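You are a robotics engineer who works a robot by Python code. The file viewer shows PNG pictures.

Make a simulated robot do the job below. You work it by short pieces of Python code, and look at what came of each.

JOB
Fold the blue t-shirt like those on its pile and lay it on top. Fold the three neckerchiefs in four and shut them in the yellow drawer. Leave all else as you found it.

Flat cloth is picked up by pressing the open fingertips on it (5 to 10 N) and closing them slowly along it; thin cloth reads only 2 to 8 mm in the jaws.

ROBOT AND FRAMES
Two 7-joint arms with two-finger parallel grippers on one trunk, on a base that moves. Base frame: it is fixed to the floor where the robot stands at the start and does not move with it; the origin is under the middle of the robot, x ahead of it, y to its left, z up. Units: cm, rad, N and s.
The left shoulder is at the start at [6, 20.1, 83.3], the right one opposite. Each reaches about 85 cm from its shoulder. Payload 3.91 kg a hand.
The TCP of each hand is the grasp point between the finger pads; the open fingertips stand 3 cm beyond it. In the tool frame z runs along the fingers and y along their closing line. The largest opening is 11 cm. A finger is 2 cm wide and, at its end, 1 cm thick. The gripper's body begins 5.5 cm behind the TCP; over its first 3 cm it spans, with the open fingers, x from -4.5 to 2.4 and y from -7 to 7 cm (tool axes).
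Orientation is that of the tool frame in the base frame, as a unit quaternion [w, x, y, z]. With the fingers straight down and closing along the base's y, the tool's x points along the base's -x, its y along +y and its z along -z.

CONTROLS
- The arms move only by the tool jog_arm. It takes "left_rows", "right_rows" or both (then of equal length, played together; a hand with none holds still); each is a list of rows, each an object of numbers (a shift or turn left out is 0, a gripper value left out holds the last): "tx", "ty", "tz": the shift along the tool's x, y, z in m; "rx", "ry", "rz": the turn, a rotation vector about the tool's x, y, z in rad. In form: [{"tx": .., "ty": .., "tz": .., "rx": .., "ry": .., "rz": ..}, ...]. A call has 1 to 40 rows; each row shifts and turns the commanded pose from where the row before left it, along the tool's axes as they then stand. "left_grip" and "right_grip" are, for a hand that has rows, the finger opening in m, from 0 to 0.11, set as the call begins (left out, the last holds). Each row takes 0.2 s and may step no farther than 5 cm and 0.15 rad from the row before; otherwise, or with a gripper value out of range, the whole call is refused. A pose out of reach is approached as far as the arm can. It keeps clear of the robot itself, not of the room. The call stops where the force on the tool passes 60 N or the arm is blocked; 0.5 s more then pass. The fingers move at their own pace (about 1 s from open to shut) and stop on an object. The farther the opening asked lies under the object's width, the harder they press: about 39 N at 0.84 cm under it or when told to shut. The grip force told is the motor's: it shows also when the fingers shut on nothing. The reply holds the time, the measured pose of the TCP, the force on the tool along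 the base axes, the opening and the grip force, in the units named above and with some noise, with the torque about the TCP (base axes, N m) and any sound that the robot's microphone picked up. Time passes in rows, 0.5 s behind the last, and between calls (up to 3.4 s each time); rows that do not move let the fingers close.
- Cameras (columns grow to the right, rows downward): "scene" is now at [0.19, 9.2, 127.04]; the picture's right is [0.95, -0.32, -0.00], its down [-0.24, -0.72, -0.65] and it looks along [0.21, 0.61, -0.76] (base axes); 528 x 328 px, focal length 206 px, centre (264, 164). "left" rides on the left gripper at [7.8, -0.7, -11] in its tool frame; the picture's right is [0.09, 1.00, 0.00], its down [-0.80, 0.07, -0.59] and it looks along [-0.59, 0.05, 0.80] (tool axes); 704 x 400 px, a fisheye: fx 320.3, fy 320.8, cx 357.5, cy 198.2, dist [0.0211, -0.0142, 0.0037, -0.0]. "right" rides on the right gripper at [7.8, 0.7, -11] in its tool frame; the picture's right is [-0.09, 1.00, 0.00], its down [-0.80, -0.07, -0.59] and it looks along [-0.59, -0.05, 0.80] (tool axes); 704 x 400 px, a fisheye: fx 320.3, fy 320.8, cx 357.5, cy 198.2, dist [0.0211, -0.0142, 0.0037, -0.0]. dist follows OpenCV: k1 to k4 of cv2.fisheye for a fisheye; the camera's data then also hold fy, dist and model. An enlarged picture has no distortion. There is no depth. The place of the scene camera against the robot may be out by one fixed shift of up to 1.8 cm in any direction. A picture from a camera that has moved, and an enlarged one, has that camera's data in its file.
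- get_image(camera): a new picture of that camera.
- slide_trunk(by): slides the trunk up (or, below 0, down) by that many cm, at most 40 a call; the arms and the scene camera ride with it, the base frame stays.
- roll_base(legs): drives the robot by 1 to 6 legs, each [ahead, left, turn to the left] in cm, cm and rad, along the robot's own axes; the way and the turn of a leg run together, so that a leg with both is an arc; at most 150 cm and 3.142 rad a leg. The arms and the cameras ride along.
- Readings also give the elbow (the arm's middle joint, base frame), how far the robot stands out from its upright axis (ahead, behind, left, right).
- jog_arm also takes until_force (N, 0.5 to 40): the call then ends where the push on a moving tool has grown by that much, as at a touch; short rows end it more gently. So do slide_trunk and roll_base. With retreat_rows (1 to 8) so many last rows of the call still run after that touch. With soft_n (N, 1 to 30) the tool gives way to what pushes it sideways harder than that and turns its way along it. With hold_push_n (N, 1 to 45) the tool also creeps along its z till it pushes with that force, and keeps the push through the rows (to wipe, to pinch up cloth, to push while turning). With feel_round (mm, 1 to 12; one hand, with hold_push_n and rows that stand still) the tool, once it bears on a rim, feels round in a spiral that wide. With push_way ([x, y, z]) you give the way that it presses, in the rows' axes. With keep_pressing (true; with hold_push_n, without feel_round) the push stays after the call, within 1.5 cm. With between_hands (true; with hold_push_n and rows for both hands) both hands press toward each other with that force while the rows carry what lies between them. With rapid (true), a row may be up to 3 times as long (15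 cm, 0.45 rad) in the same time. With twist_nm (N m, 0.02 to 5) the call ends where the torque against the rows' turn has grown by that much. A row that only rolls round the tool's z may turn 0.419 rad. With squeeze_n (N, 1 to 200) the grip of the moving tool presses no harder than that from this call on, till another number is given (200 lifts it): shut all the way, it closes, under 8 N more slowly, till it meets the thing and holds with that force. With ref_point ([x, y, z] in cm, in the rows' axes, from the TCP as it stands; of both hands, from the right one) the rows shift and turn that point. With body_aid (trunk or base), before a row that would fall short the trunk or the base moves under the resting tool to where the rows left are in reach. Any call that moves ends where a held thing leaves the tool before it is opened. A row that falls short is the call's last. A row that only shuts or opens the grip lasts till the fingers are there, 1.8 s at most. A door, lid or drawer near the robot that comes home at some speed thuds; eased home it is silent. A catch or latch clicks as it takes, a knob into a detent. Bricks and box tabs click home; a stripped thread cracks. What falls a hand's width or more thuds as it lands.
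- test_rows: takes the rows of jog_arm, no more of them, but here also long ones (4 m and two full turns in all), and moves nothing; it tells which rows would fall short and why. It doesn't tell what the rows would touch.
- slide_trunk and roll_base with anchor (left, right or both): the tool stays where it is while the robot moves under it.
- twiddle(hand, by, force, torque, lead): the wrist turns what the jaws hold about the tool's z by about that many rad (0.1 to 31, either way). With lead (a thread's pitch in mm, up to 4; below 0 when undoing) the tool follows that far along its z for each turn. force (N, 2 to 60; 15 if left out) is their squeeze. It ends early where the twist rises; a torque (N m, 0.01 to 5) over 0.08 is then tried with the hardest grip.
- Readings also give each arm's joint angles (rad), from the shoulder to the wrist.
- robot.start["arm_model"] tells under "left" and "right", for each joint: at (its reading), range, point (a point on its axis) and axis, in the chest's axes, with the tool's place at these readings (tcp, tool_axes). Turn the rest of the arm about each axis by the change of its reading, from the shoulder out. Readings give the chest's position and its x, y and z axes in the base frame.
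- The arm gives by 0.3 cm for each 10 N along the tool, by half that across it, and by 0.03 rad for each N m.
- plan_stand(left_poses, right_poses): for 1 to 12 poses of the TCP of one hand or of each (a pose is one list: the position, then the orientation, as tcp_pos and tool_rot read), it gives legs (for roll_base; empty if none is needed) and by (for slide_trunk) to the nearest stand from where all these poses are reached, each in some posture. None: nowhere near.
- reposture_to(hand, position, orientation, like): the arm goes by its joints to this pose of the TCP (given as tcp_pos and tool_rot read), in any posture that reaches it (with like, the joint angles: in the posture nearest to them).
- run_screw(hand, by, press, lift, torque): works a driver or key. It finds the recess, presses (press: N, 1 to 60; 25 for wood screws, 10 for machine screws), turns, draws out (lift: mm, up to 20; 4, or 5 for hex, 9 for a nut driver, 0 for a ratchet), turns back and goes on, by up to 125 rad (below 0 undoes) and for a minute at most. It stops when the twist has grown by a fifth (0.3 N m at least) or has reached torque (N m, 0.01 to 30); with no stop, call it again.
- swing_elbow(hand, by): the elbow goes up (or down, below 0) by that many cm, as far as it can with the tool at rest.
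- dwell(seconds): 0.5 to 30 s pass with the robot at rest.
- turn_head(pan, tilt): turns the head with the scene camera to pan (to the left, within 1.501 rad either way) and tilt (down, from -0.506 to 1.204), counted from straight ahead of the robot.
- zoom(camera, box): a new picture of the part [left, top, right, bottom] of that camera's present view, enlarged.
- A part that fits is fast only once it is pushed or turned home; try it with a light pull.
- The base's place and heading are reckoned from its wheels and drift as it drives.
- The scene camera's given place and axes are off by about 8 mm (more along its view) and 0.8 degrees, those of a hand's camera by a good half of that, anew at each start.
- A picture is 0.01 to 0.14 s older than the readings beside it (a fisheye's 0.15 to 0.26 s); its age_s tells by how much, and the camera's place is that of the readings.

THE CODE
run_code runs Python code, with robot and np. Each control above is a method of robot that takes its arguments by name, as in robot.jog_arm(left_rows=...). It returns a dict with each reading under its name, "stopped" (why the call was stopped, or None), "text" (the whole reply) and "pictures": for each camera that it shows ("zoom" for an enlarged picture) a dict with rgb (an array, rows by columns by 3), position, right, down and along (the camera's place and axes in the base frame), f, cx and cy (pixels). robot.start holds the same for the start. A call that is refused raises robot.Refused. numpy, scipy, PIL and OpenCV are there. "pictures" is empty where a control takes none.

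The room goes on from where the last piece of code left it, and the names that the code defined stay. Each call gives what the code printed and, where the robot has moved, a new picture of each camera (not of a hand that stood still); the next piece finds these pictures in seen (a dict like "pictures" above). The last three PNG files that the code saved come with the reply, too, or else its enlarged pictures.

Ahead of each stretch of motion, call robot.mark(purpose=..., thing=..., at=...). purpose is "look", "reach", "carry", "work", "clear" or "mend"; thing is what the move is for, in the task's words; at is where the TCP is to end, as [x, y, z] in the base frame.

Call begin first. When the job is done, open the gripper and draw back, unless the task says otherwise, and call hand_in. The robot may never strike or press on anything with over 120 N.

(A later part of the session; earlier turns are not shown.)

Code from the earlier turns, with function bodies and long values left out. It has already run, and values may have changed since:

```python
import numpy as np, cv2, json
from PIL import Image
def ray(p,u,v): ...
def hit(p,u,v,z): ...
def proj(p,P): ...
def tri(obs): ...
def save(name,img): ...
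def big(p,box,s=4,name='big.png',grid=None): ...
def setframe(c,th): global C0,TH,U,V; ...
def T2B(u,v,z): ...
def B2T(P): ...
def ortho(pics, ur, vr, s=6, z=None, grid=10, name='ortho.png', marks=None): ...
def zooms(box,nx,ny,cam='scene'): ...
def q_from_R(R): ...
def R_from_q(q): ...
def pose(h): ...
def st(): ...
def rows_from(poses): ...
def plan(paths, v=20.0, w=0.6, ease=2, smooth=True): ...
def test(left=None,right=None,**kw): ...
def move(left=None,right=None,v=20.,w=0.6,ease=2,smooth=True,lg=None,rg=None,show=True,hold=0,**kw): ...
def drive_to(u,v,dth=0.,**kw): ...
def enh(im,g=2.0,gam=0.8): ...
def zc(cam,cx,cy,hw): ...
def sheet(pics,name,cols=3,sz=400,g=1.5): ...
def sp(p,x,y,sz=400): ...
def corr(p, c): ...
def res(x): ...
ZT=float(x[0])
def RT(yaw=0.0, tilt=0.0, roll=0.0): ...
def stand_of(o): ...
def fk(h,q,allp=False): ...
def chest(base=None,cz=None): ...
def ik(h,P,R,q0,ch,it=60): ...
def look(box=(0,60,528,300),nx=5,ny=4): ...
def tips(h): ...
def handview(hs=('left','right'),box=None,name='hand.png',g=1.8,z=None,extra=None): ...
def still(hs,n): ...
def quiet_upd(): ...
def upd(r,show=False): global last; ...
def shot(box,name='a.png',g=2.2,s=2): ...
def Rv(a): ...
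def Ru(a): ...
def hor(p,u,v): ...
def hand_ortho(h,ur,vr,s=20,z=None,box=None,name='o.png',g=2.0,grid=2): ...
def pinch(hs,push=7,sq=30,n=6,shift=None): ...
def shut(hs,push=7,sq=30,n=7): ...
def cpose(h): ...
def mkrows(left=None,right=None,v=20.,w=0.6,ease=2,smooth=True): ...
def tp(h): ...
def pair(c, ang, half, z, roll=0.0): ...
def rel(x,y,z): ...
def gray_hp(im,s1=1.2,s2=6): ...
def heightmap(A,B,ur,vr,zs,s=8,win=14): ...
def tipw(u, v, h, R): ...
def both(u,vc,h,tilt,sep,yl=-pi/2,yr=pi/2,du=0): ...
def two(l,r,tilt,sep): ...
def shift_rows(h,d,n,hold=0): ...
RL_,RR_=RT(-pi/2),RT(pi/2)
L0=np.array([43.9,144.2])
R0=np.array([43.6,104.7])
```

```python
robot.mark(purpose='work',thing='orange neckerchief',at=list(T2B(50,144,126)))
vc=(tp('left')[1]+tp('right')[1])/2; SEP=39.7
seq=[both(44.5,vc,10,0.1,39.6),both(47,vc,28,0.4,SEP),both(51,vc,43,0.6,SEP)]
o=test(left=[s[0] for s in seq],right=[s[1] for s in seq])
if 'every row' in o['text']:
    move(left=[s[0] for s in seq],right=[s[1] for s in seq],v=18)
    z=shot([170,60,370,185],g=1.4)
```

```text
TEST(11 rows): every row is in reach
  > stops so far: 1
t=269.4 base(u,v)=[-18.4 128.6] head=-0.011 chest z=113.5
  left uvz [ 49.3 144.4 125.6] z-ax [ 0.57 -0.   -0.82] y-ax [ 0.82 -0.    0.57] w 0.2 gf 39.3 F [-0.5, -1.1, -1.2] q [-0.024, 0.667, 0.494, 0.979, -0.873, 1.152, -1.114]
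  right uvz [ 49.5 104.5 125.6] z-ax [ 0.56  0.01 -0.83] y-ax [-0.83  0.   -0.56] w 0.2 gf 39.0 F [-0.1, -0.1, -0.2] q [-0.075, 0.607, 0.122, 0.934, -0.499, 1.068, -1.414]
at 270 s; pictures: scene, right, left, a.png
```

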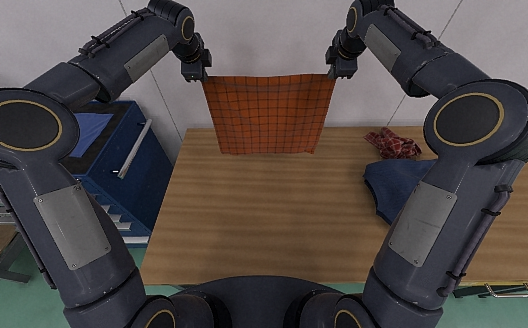

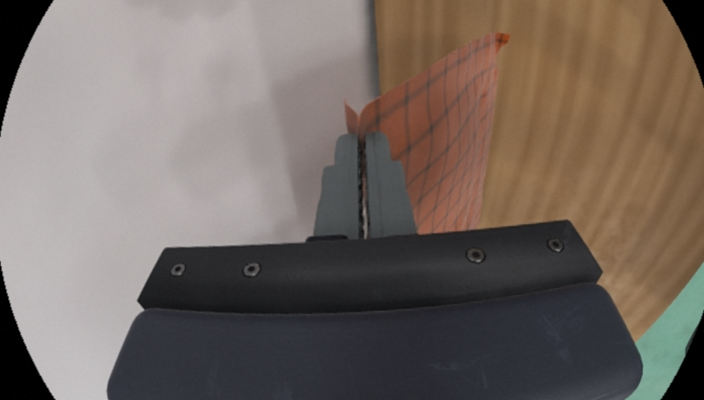

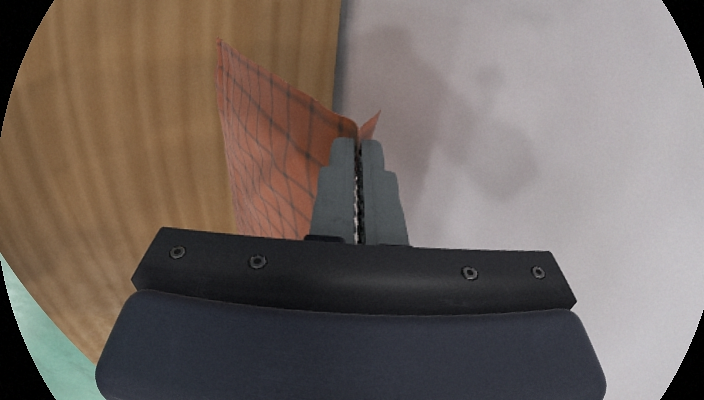

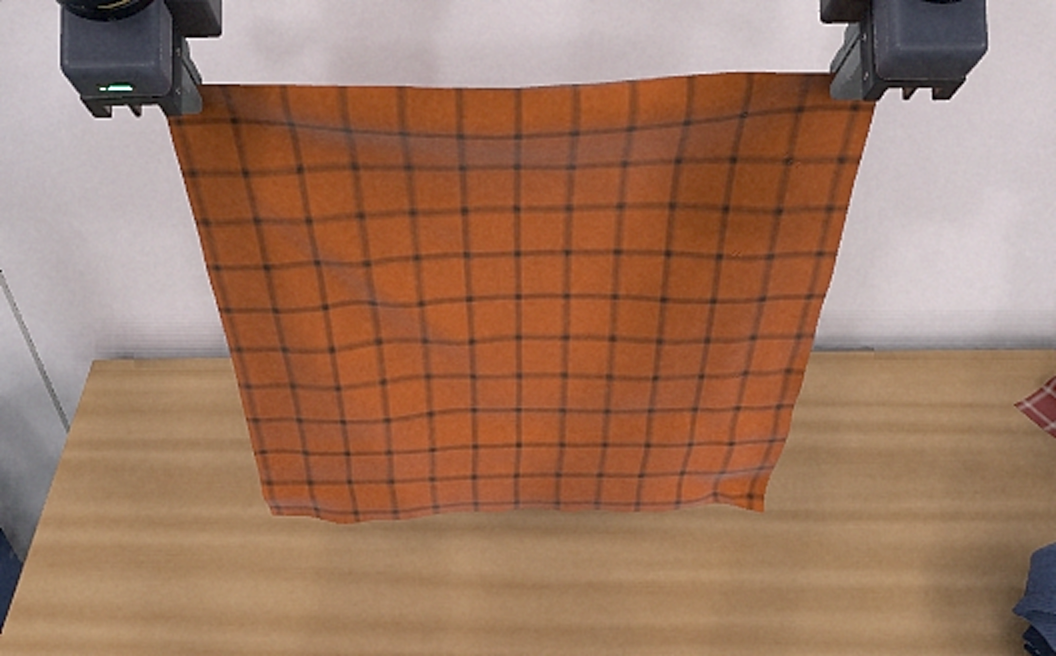

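```python
seq=[both(52,vc,37,0.6,SEP),both(48.5,vc,31,0.55,SEP),both(38,vc,22,0.4,SEP),both(26,vc,13,0.2,SEP),both(17.5,vc,8,0.1,SEP)]
o=test(left=[s[0] for s in seq],right=[s[1] for s in seq])
if 'every row' in o['text']:
    move(left=[s[0] for s in seq],right=[s[1] for s in seq],v=16)
    Z=look((180,150,380,280),3,2)
    o=ortho(Z,(10,58),(92,156),s=15,grid=5,z=ZT+0.1,name='o.png'); save('o.png',enh(np.array(Image.open('o.png')),1.4))
```

```text
TEST(13 rows): every row is in reach
  > stops so far: 1
t=276.3 base(u,v)=[-18.4 128.6] head=-0.011 chest z=113.5
  left uvz [ 17.1 144.3  91.2] z-ax [ 0.1 -0.  -1. ] y-ax [1.  0.  0.1] w 0.2 gf 39.0 F [0.1, -0.1, -0.1] q [0.07, 0.646, 0.215, 2.281, -1.29, 0.508, -0.244]
  right uvz [ 17.2 104.5  91.1] z-ax [ 0.1  -0.   -0.99] y-ax [-0.99  0.   -0.1 ] w 0.2 gf 39.0 F [0.2, -0.4, 0.4] q [-0.093, 0.562, -0.276, 2.271, -0.836, 0.251, -0.925]
at 277 s; pictures: scene, right, left, o.png
```

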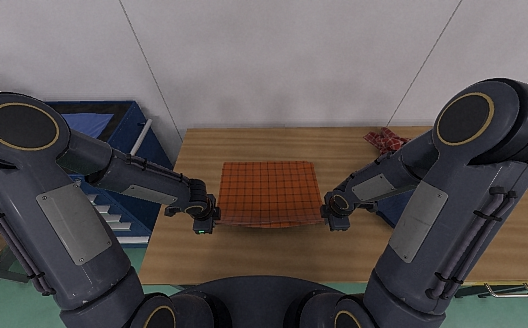

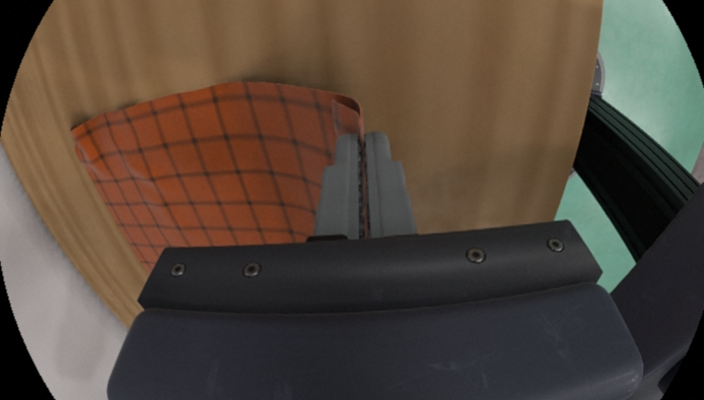

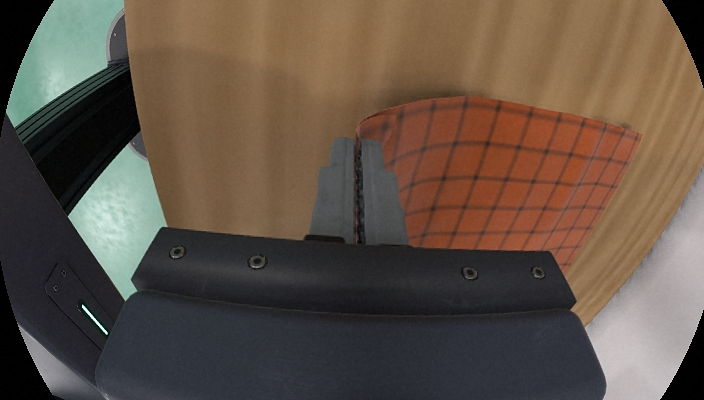

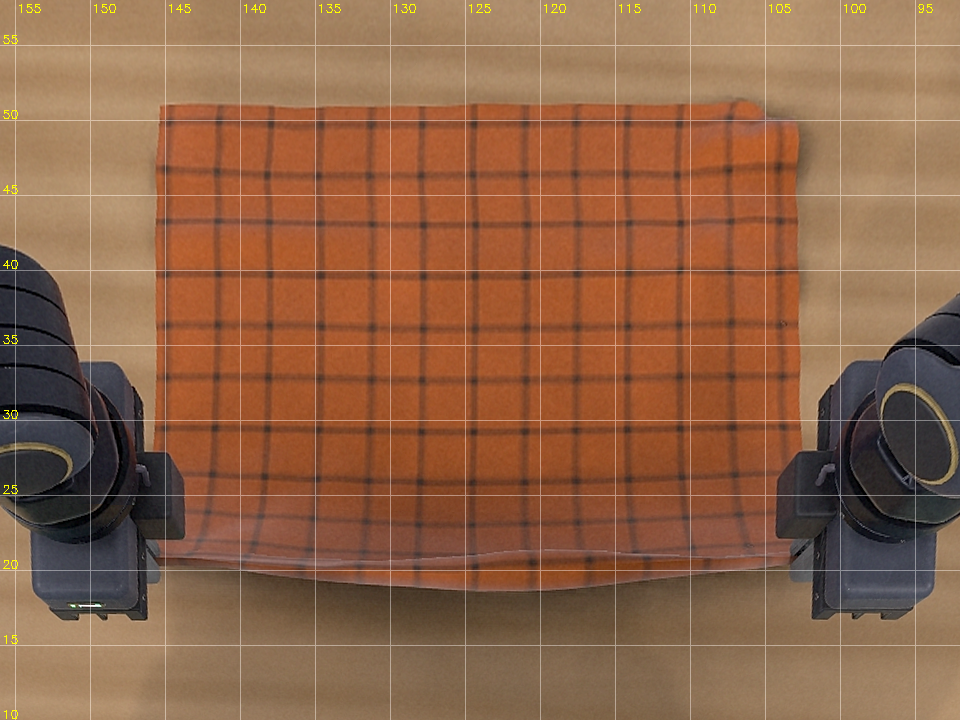

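```python
def foldback(ub,L,e,vc,sep,d=+1,tilt=0.55,stop=False):
    # ub: bottom edge, L: exit to bottom edge, e: exit to held edge, d: direction of the fold along u
    u0=ub-d*L; D=(L-e)/2; k=D/15
    T=[(6.2*k,8.5*k,0.3),(11.6*k,11*k,0.6),(16*k,11.2*k,0.8),(20.8*k,9.4*k,1),(25.2*k,5.9*k,1),(2*D-1.5,2.9,1),(2*D-2.4,0.7,0.9),(2*D-0.2,0.35,0.0)]
    return [both(u0+d*s,vc,h,d*tilt*f,sep) for s,h,f in T]
seq=foldback(51.2,36.3,6.0,vc,SEP)
o=test(left=[s[0] for s in seq],right=[s[1] for s in seq])
if 'every row' in o['text']:
    move(left=[s[0] for s in seq],right=[s[1] for s in seq],v=12,w=0.5)
    Z=look((190,140,350,230),3,2)
    o=ortho(Z,(22,58),(92,156),s=15,grid=5,z=ZT+0.2,name='o.png'); save('o.png',enh(np.array(Image.open('o.png')),1.4))
```

```text
TEST(12 rows): every row is in reach
  > stops so far: 1
t=281.0 base(u,v)=[-18.4 128.6] head=-0.011 chest z=113.5
  left uvz [ 45.  144.2  83.4] z-ax [ 0.  0. -1.] y-ax [ 1. -0.  0.] w 0.2 gf 38.8 F [-0.1, -0.1, 0.2] q [0.18, 1.321, 0.419, 0.972, -0.902, 1.058, -1.098]
  right uvz [ 44.9 104.6  83.3] z-ax [ 0. -0. -1.] y-ax [-1.  0. -0.] w 0.2 gf 38.7 F [-0.1, -0.3, 0.3] q [0.218, 1.262, 0.246, 0.955, -0.71, 1.002, -1.314]
at 281 s; pictures: scene, right, left, o.png
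```

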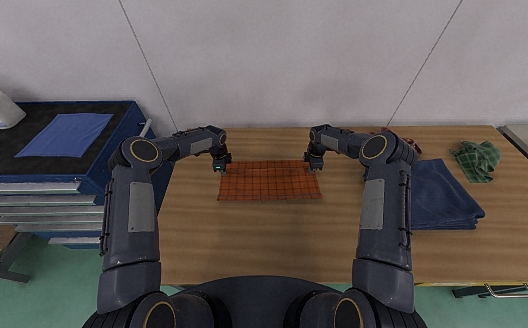

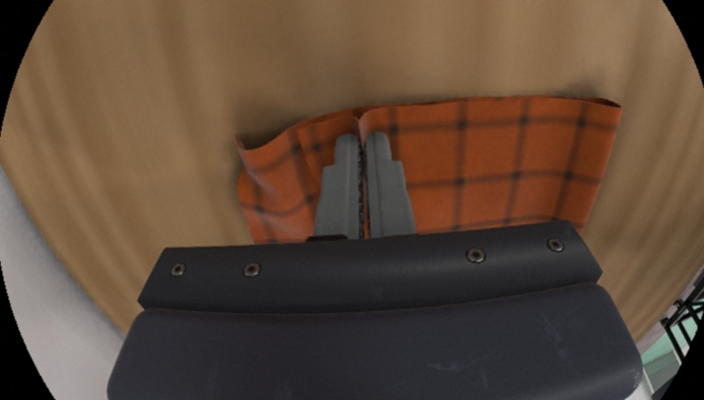

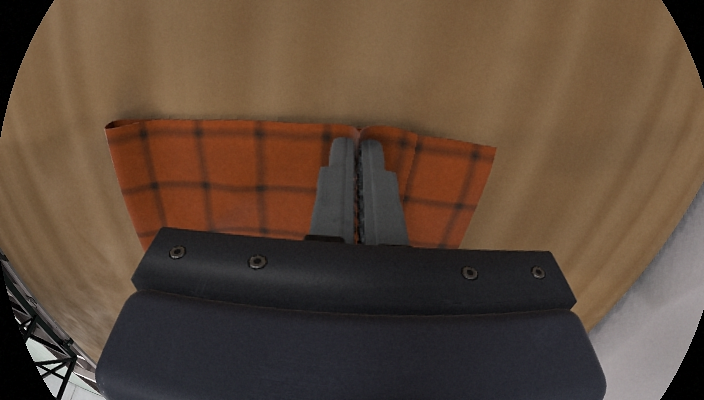

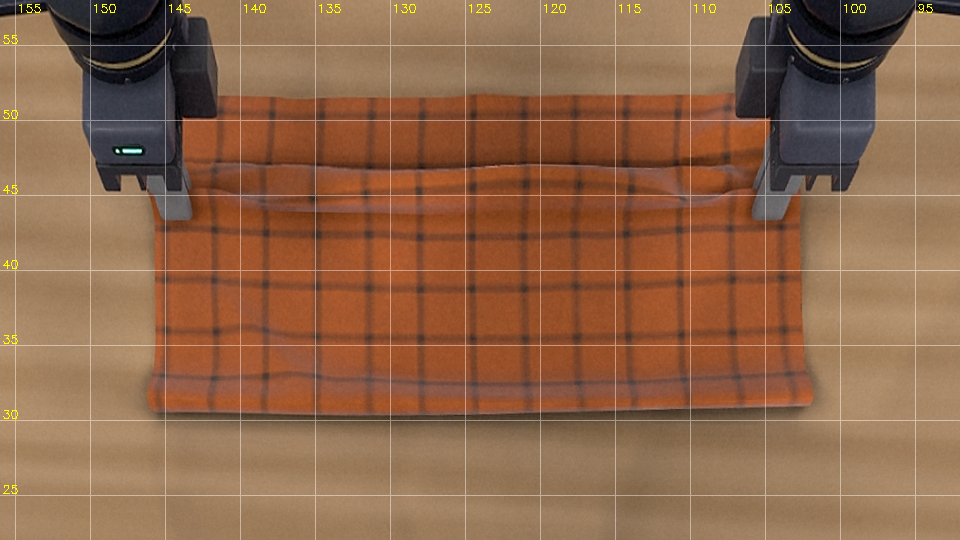

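```python
robot.mark(purpose='clear',thing='orange neckerchief',at=list(T2B(48,144,88)))
upd(robot.jog_arm(left_rows=shift_rows('left',2.2*U,4,0),right_rows=shift_rows('right',2.2*U,4,0),left_grip=0.05,right_grip=0.05),show=True)
Z=look((190,140,350,230),3,2)
o=ortho(Z,(22,58),(92,156),s=15,grid=5,z=ZT+0.2,name='o.png'); save('o.png',enh(np.array(Image.open('o.png')),1.4))
```

```text
> stops so far: 1
t=282.4 base(u,v)=[-18.4 128.6] head=-0.011 chest z=113.5
  left uvz [ 47.2 144.2  83.4] z-ax [-0.  0. -1.] y-ax [ 1. -0. -0.] w 5.0 gf 0.0 F [0.1, 0.2, -0.2] q [0.154, 1.386, 0.429, 0.815, -0.883, 1.122, -1.169]
  right uvz [ 47.2 104.5  83.3] z-ax [-0. -0. -1.] y-ax [-1.  0.  0.] w 5.05 gf 0.2 F [-0.2, 0.1, 0.4] q [0.201, 1.337, 0.26, 0.787, -0.693, 1.082, -1.374]
at 282 s; pictures: scene, right, left, o.png
```

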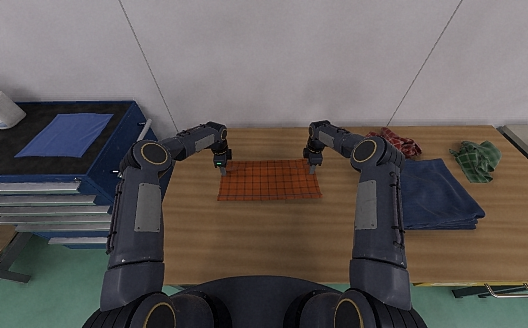

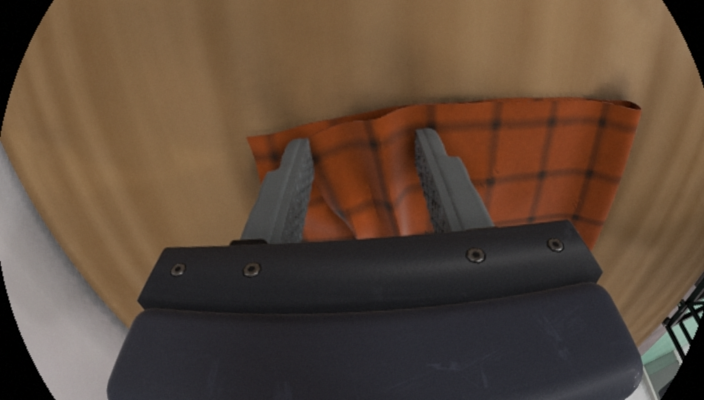

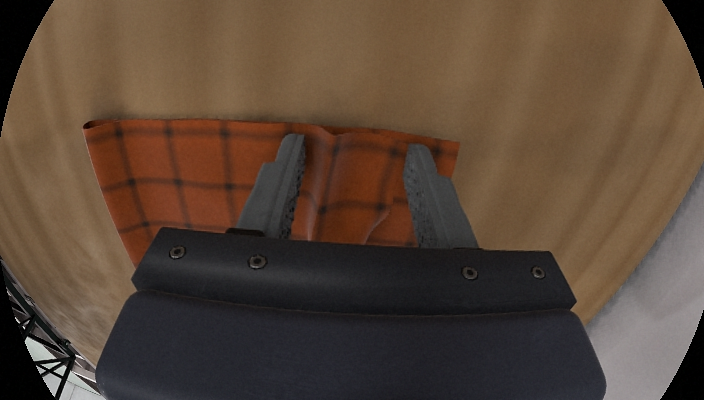

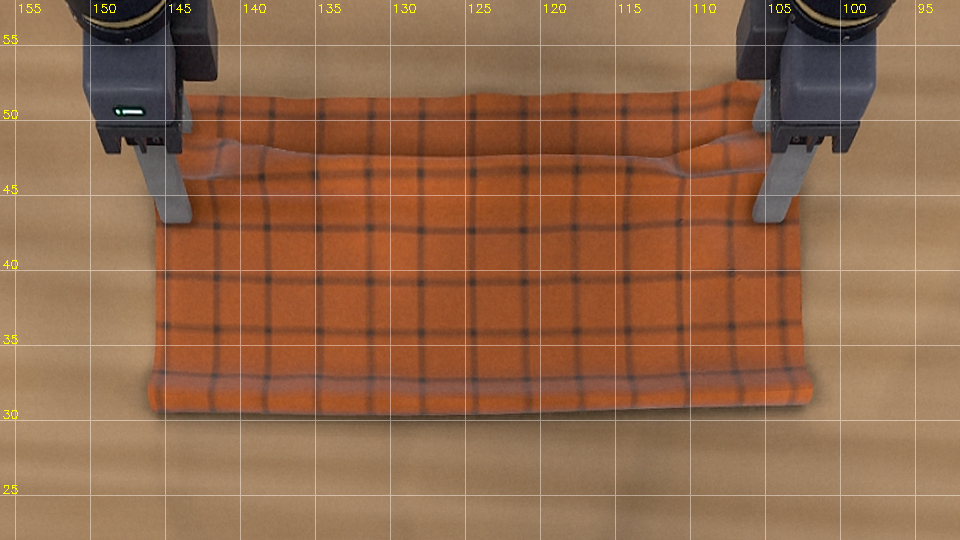

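```python
HV=handview(g=1.5,box=[250,90,470,260])
z=shot([215,152,325,185],g=1.5)
```

```text
at 282 s; pictures: hand.png, a.png
```

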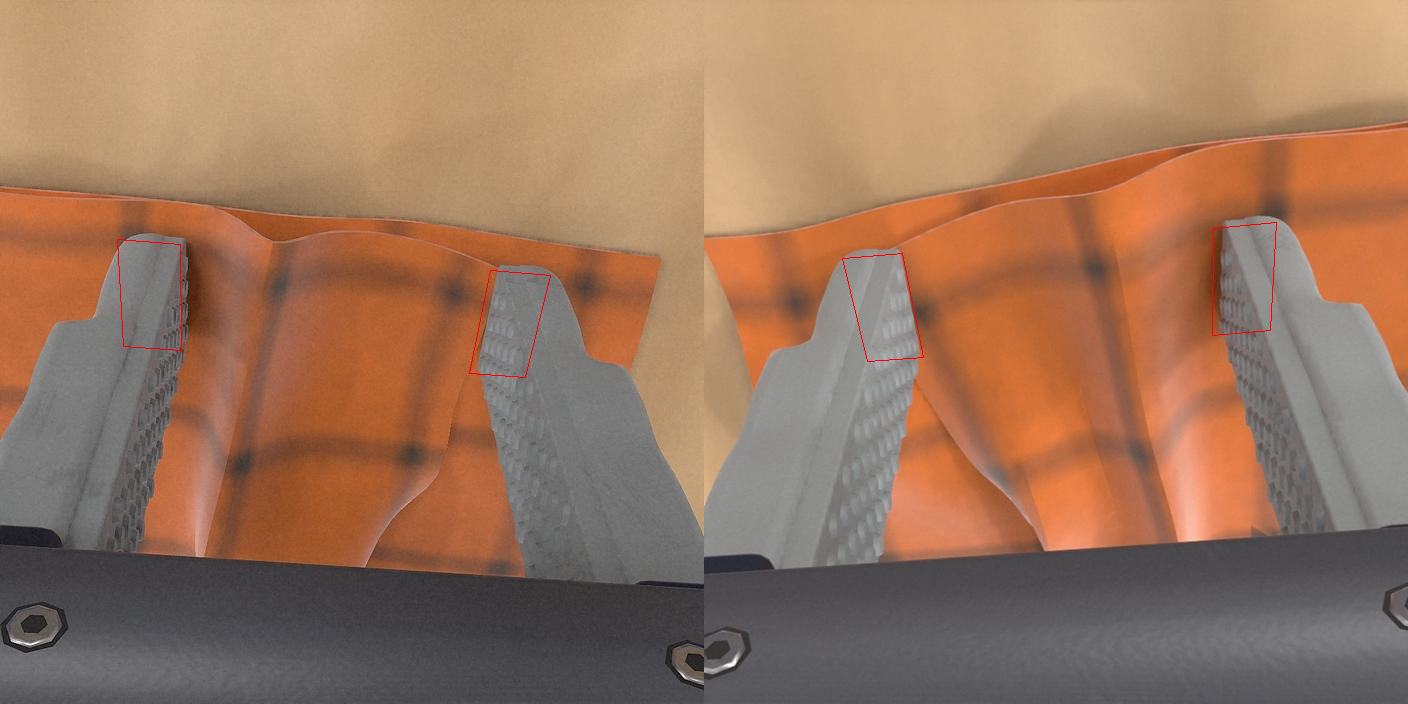

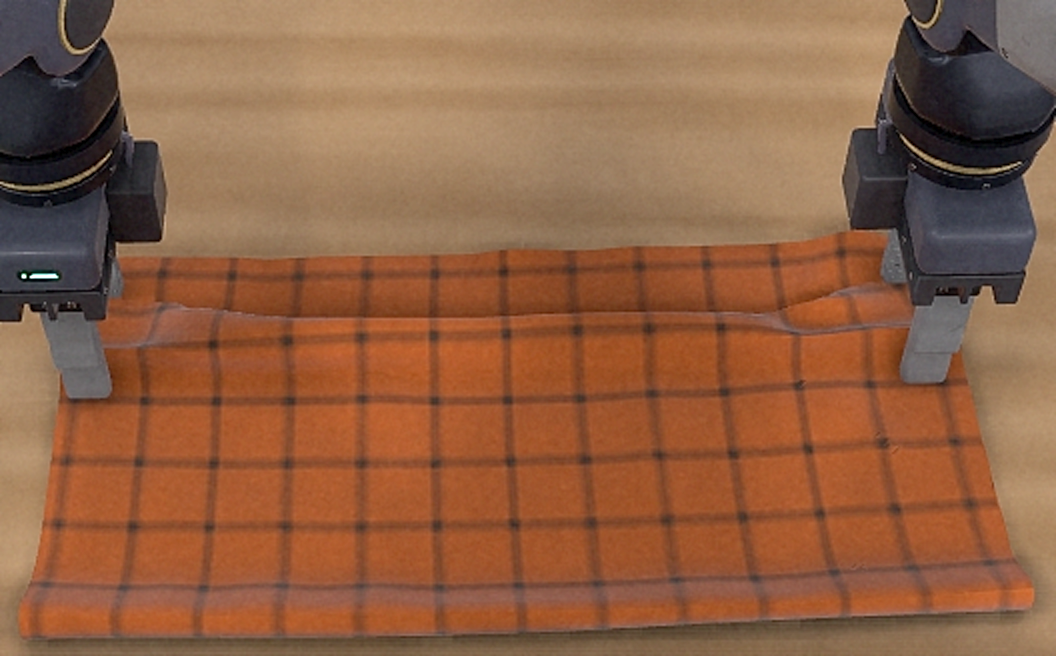

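```python
robot.mark(purpose='mend',thing='orange neckerchief',at=list(T2B(46.8,145.8,83.2)))
move(left=[(T2B(46.7,144.2,83.9),RL_),(T2B(46.3,144.3,83.4),RL_)],right=[(T2B(46.7,104.6,83.9),RR_),(T2B(46.3,104.6,83.4),RR_)],v=3,show=False)
upd(robot.jog_arm(left_rows=[{'tx':0.0}]*4+shift_rows('left',1.5*V+0.4*U,6,0),right_rows=[{'tx':0.0}]*4+shift_rows('right',-1.5*V+0.4*U,6,0),hold_push_n=4),show=True)
z=shot([215,152,325,205],g=1.5)
```

```text
> stops so far: 1
  > stops so far: 1
t=286.9 base(u,v)=[-18.4 128.6] head=-0.011 chest z=113.5
  left uvz [ 46.8 145.6  83.2] z-ax [-0.   -0.01 -1.  ] y-ax [ 1. -0. -0.] w 5.0 gf 0.4 F [0.2, -3.5, 5.2] q [0.185, 1.367, 0.422, 0.85, -0.88, 1.1, -1.182]
  right uvz [ 46.7 103.3  83.2] z-ax [ 0.  0. -1.] y-ax [-1.  0. -0.] w 5.05 gf 0.0 F [-1.5, 2.7, 4.6] q [0.225, 1.321, 0.258, 0.812, -0.689, 1.066, -1.391]
at 287 s; pictures: scene, right, left, a.png
```

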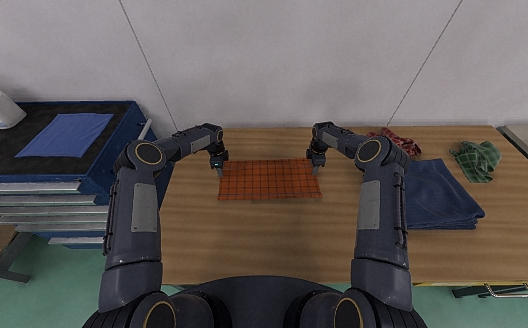

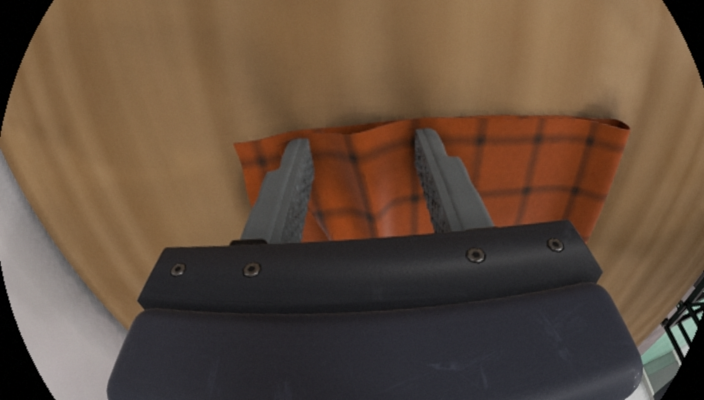

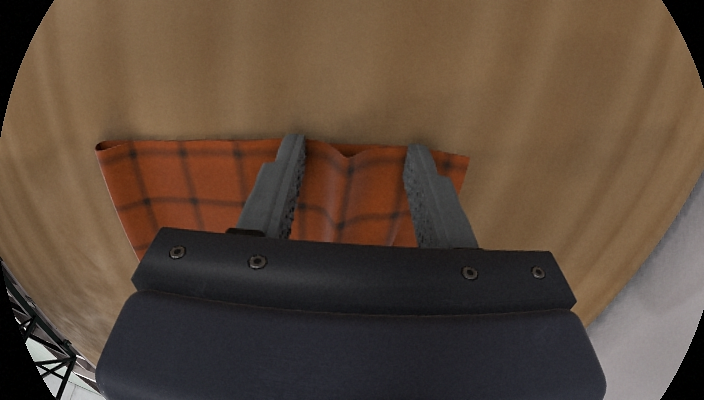

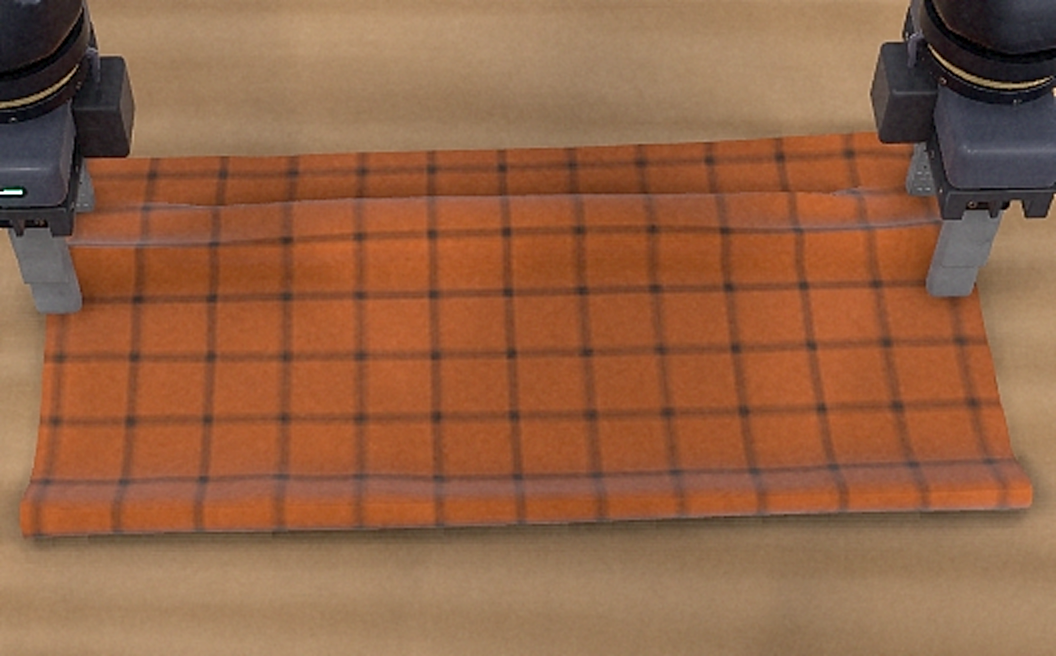

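```python
robot.mark(purpose='clear',thing='orange neckerchief',at=list(T2B(45,146,92)))
move(left=[(T2B(46.6,145.6,87),RL_),(T2B(44,144,93),RL_)],right=[(T2B(46.6,103.3,87),RR_),(T2B(44,104,93),RR_)],v=14)
z=shot([215,152,325,205],g=1.5)
HV=handview(g=1.5,box=[200,0,520,260])
```

```text
> stops so far: 1
t=288.4 base(u,v)=[-18.4 128.6] head=-0.011 chest z=113.5
  left uvz [ 43.9 144.1  93. ] z-ax [ 0.01  0.   -1.  ] y-ax [1.   0.01 0.01] w 5.0 gf 0.0 F [0.4, 0.0, 0.1] q [0.141, 1.11, 0.436, 1.098, -0.833, 1.155, -1.068]
  right uvz [ 44.  103.8  93.1] z-ax [ 0. -0. -1.] y-ax [-1.  0. -0.] w 5.05 gf 0.0 F [0.4, -0.6, 0.3] q [0.194, 1.051, 0.269, 1.059, -0.658, 1.119, -1.323]
at 288 s; pictures: scene, right, left, a.png, hand.png
```

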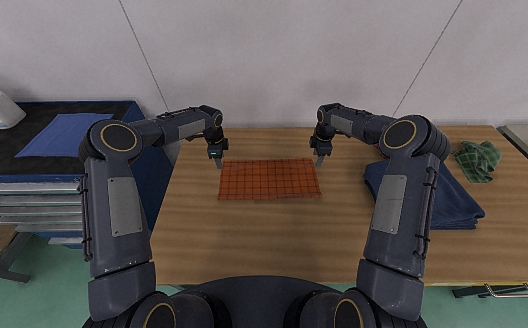

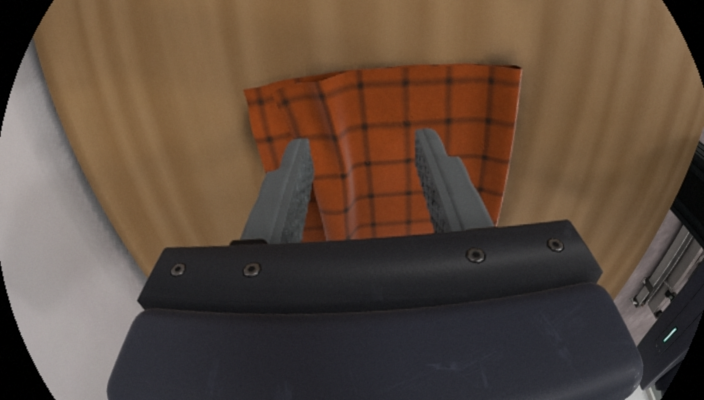

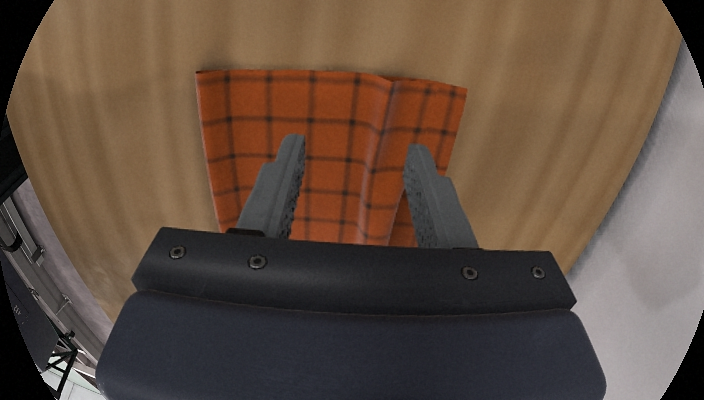

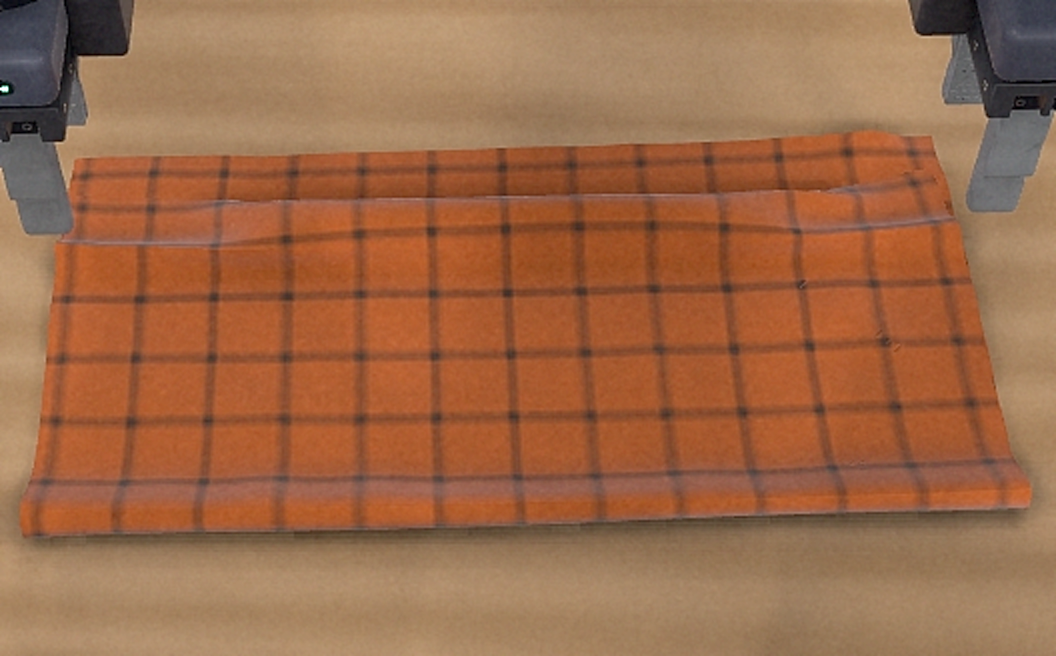

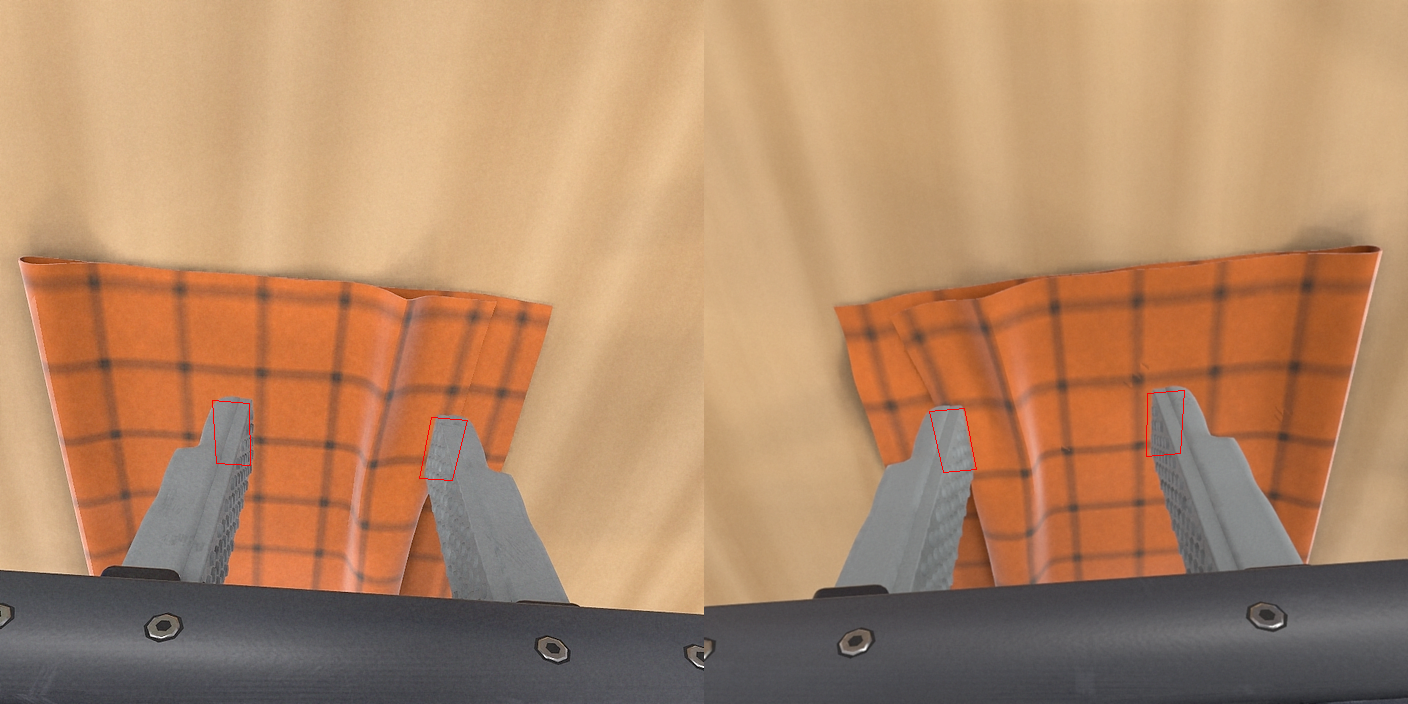

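```python
zr1=shot([358,120,428,164],name='b.png',g=1.7)
robot.mark(purpose='reach',thing='red neckerchief',at=list(T2B(66,73,83.1)))
move(left=[(T2B(27,152,103),RT(-0.8))],right=[(T2B(36,108,101),RT(0.6))],v=20,show=False)
drive_to(-2,97)
zr2=shot([290,150,390,212],name='a.png',g=1.7)
```

```text
> stops so far: 1
leg [ 1.6618e+01 -3.1544e+01  1.1000e-02]
  > stops so far: 1
t=293.7 base(u,v)=[-1.6 96.5] head=-0.002 chest z=113.3
  left uvz [ 43.6 120.4 103. ] z-ax [-0. -0. -1.] y-ax [ 0.72  0.7  -0.  ] w 5.0 gf 0.1 F [0.2, 0.0, -0.3] q [0.295, 0.464, 0.377, 1.81, -0.621, 1.009, -0.38]
  right uvz [ 52.9  76.4 101. ] z-ax [-0. -0. -1.] y-ax [-0.57  0.82 -0.  ] w 5.05 gf 0.1 F [0.0, -0.3, 0.3] q [-0.007, 0.726, 0.087, 1.445, -0.476, 1.051, -0.279]
at 294 s; pictures: scene, right, left, b.png, a.png
```

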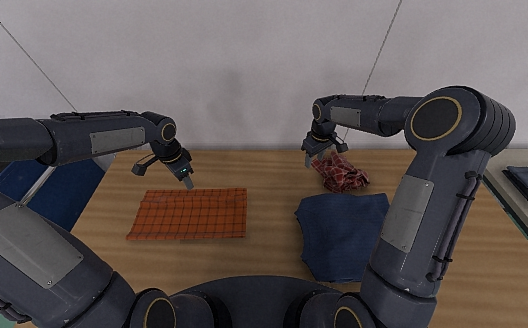

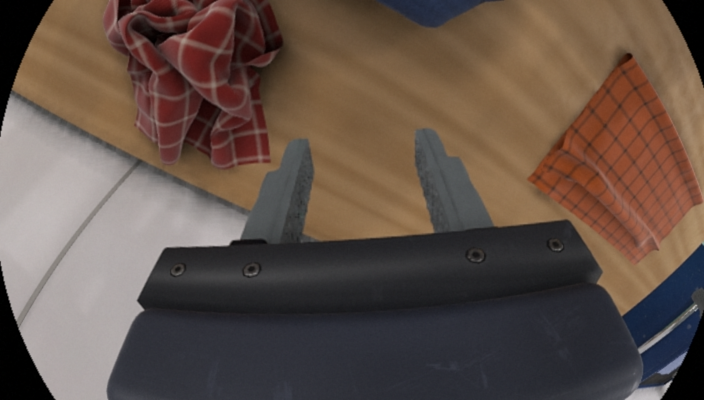

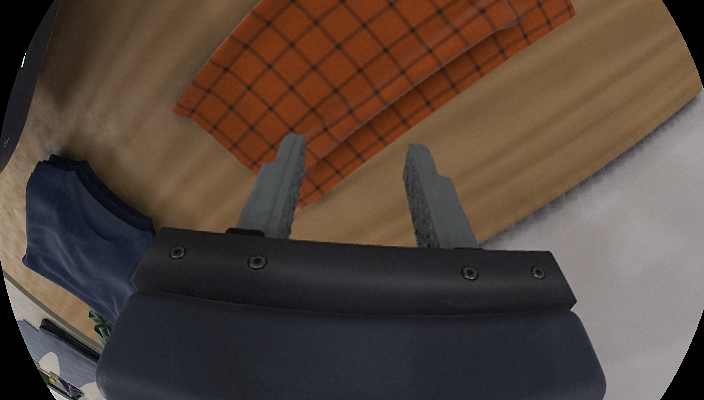

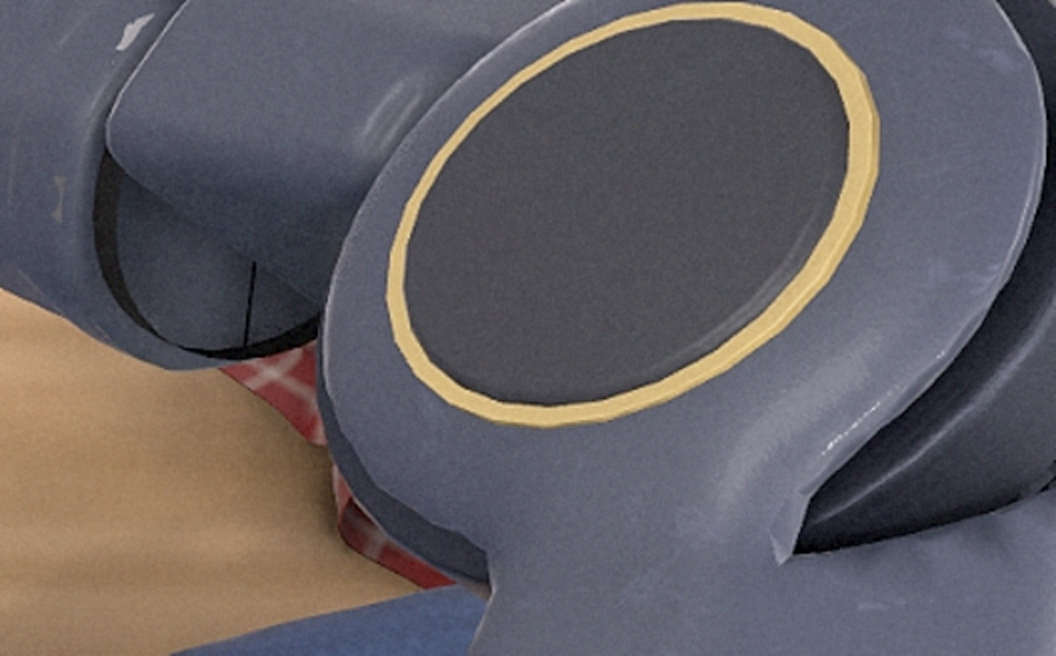

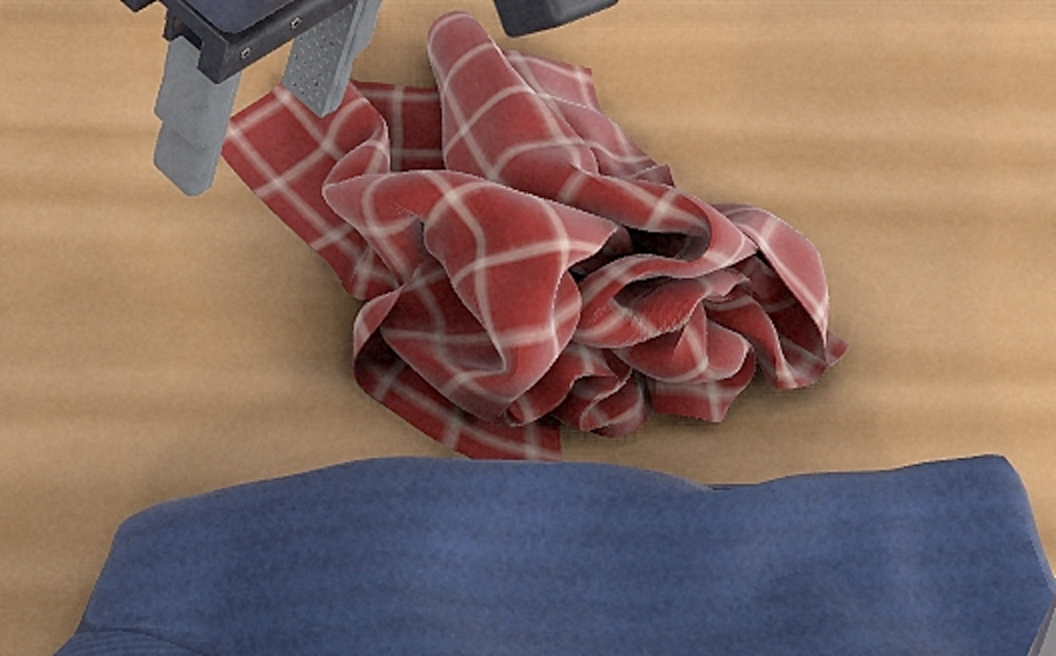

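```python
b=hand_ortho('right',(48,78),(52,84),s=26,z=ZT+0.1,grid=2,box=[110,0,310,190],g=1.6); save('b.png',b)
a=robot.zoom(camera='right',box=[110,0,310,190])['pictures']['zoom']; save('a.png',enh(a['rgb'],1.6))
```

```text
at 294 s; pictures: b.png, a.png
```

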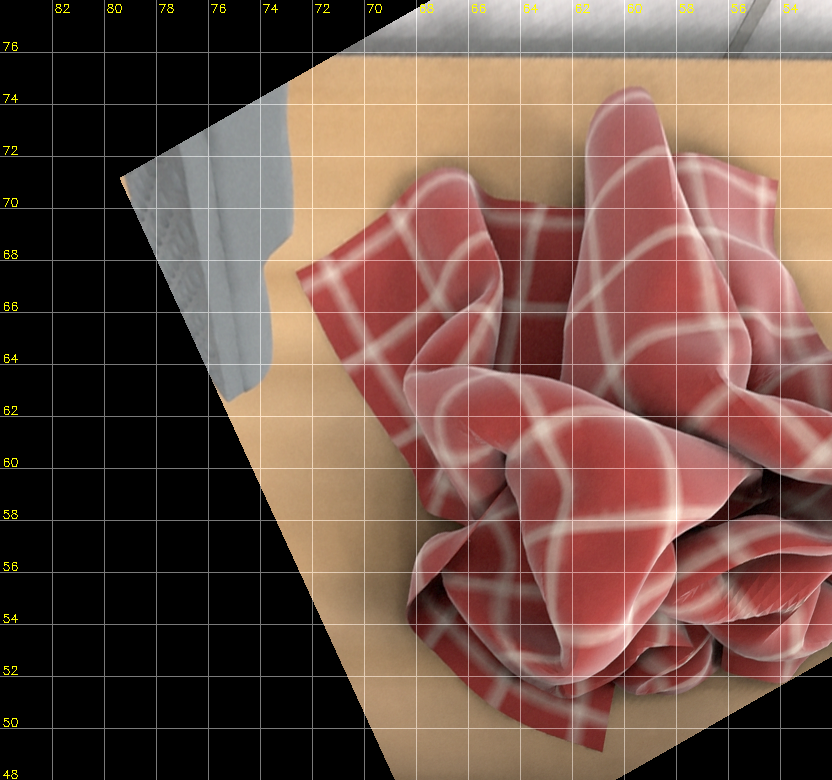

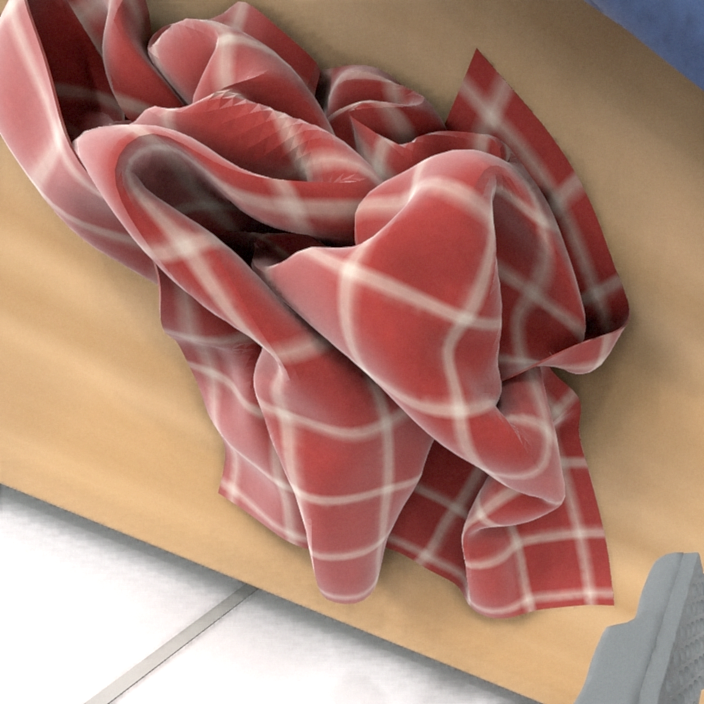

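```python
r=robot.get_image(camera='scene')
from PIL import Image
Image.fromarray(r['pictures']['scene']['rgb']).resize((1056,656)).save('scene_now.png')
st()
```

```text
t=293.7 base(u,v)=[-1.6 96.5] head=-0.002 chest z=113.3
  left uvz [ 43.6 120.4 103. ] z-ax [-0. -0. -1.] y-ax [ 0.72  0.7  -0.  ] w 5.0 gf 0.1 F [0.2, 0.0, -0.3] q [0.295, 0.464, 0.377, 1.81, -0.621, 1.009, -0.38]
  right uvz [ 52.9  76.4 101. ] z-ax [-0. -0. -1.] y-ax [-0.57  0.82 -0.  ] w 5.05 gf 0.1 F [0.0, -0.3, 0.3] q [-0.007, 0.726, 0.087, 1.445, -0.476, 1.051, -0.279]
at 294 s; pictures: scene_now.png
```

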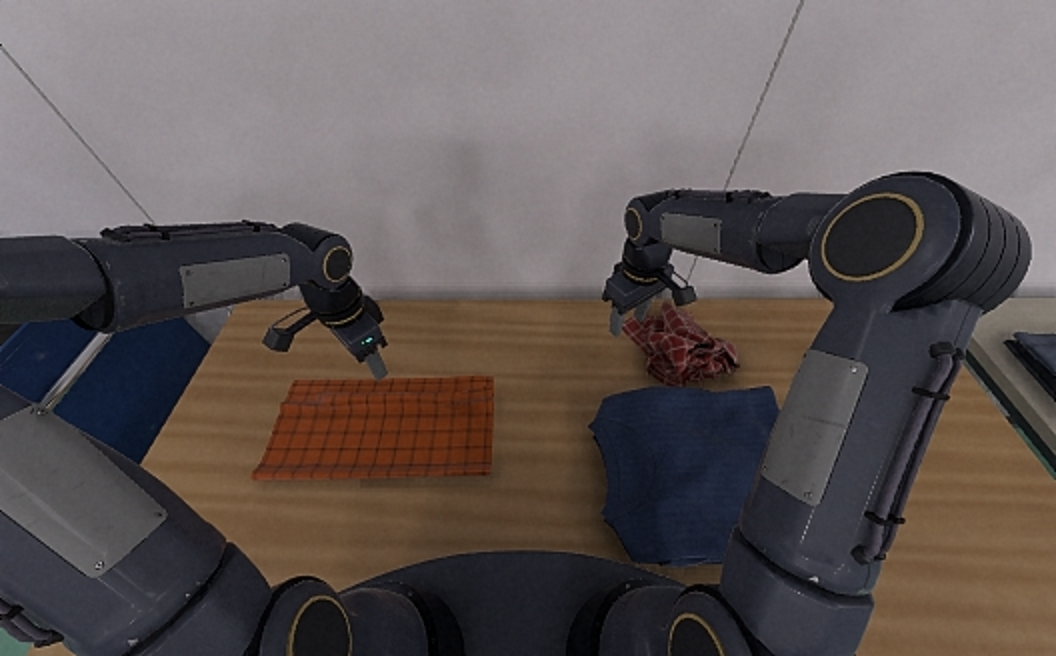

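```python
im=hand_ortho('right',(45,78),(45,82),s=25,z=ZT+0.5,g=2.0,grid=2); save('red_o.png',im)
r=robot.get_image(camera='right'); save('right_full.png',enh(cv2.resize(r['pictures']['right']['rgb'],None,fx=1.6,fy=1.6,interpolation=cv2.INTER_CUBIC),1.8))
pics=look()
ortho(pics,(0,78),(0,168),s=7,name='all.png')
```

```text
at 294 s; pictures: red_o.png, right_full.png, all.png
```

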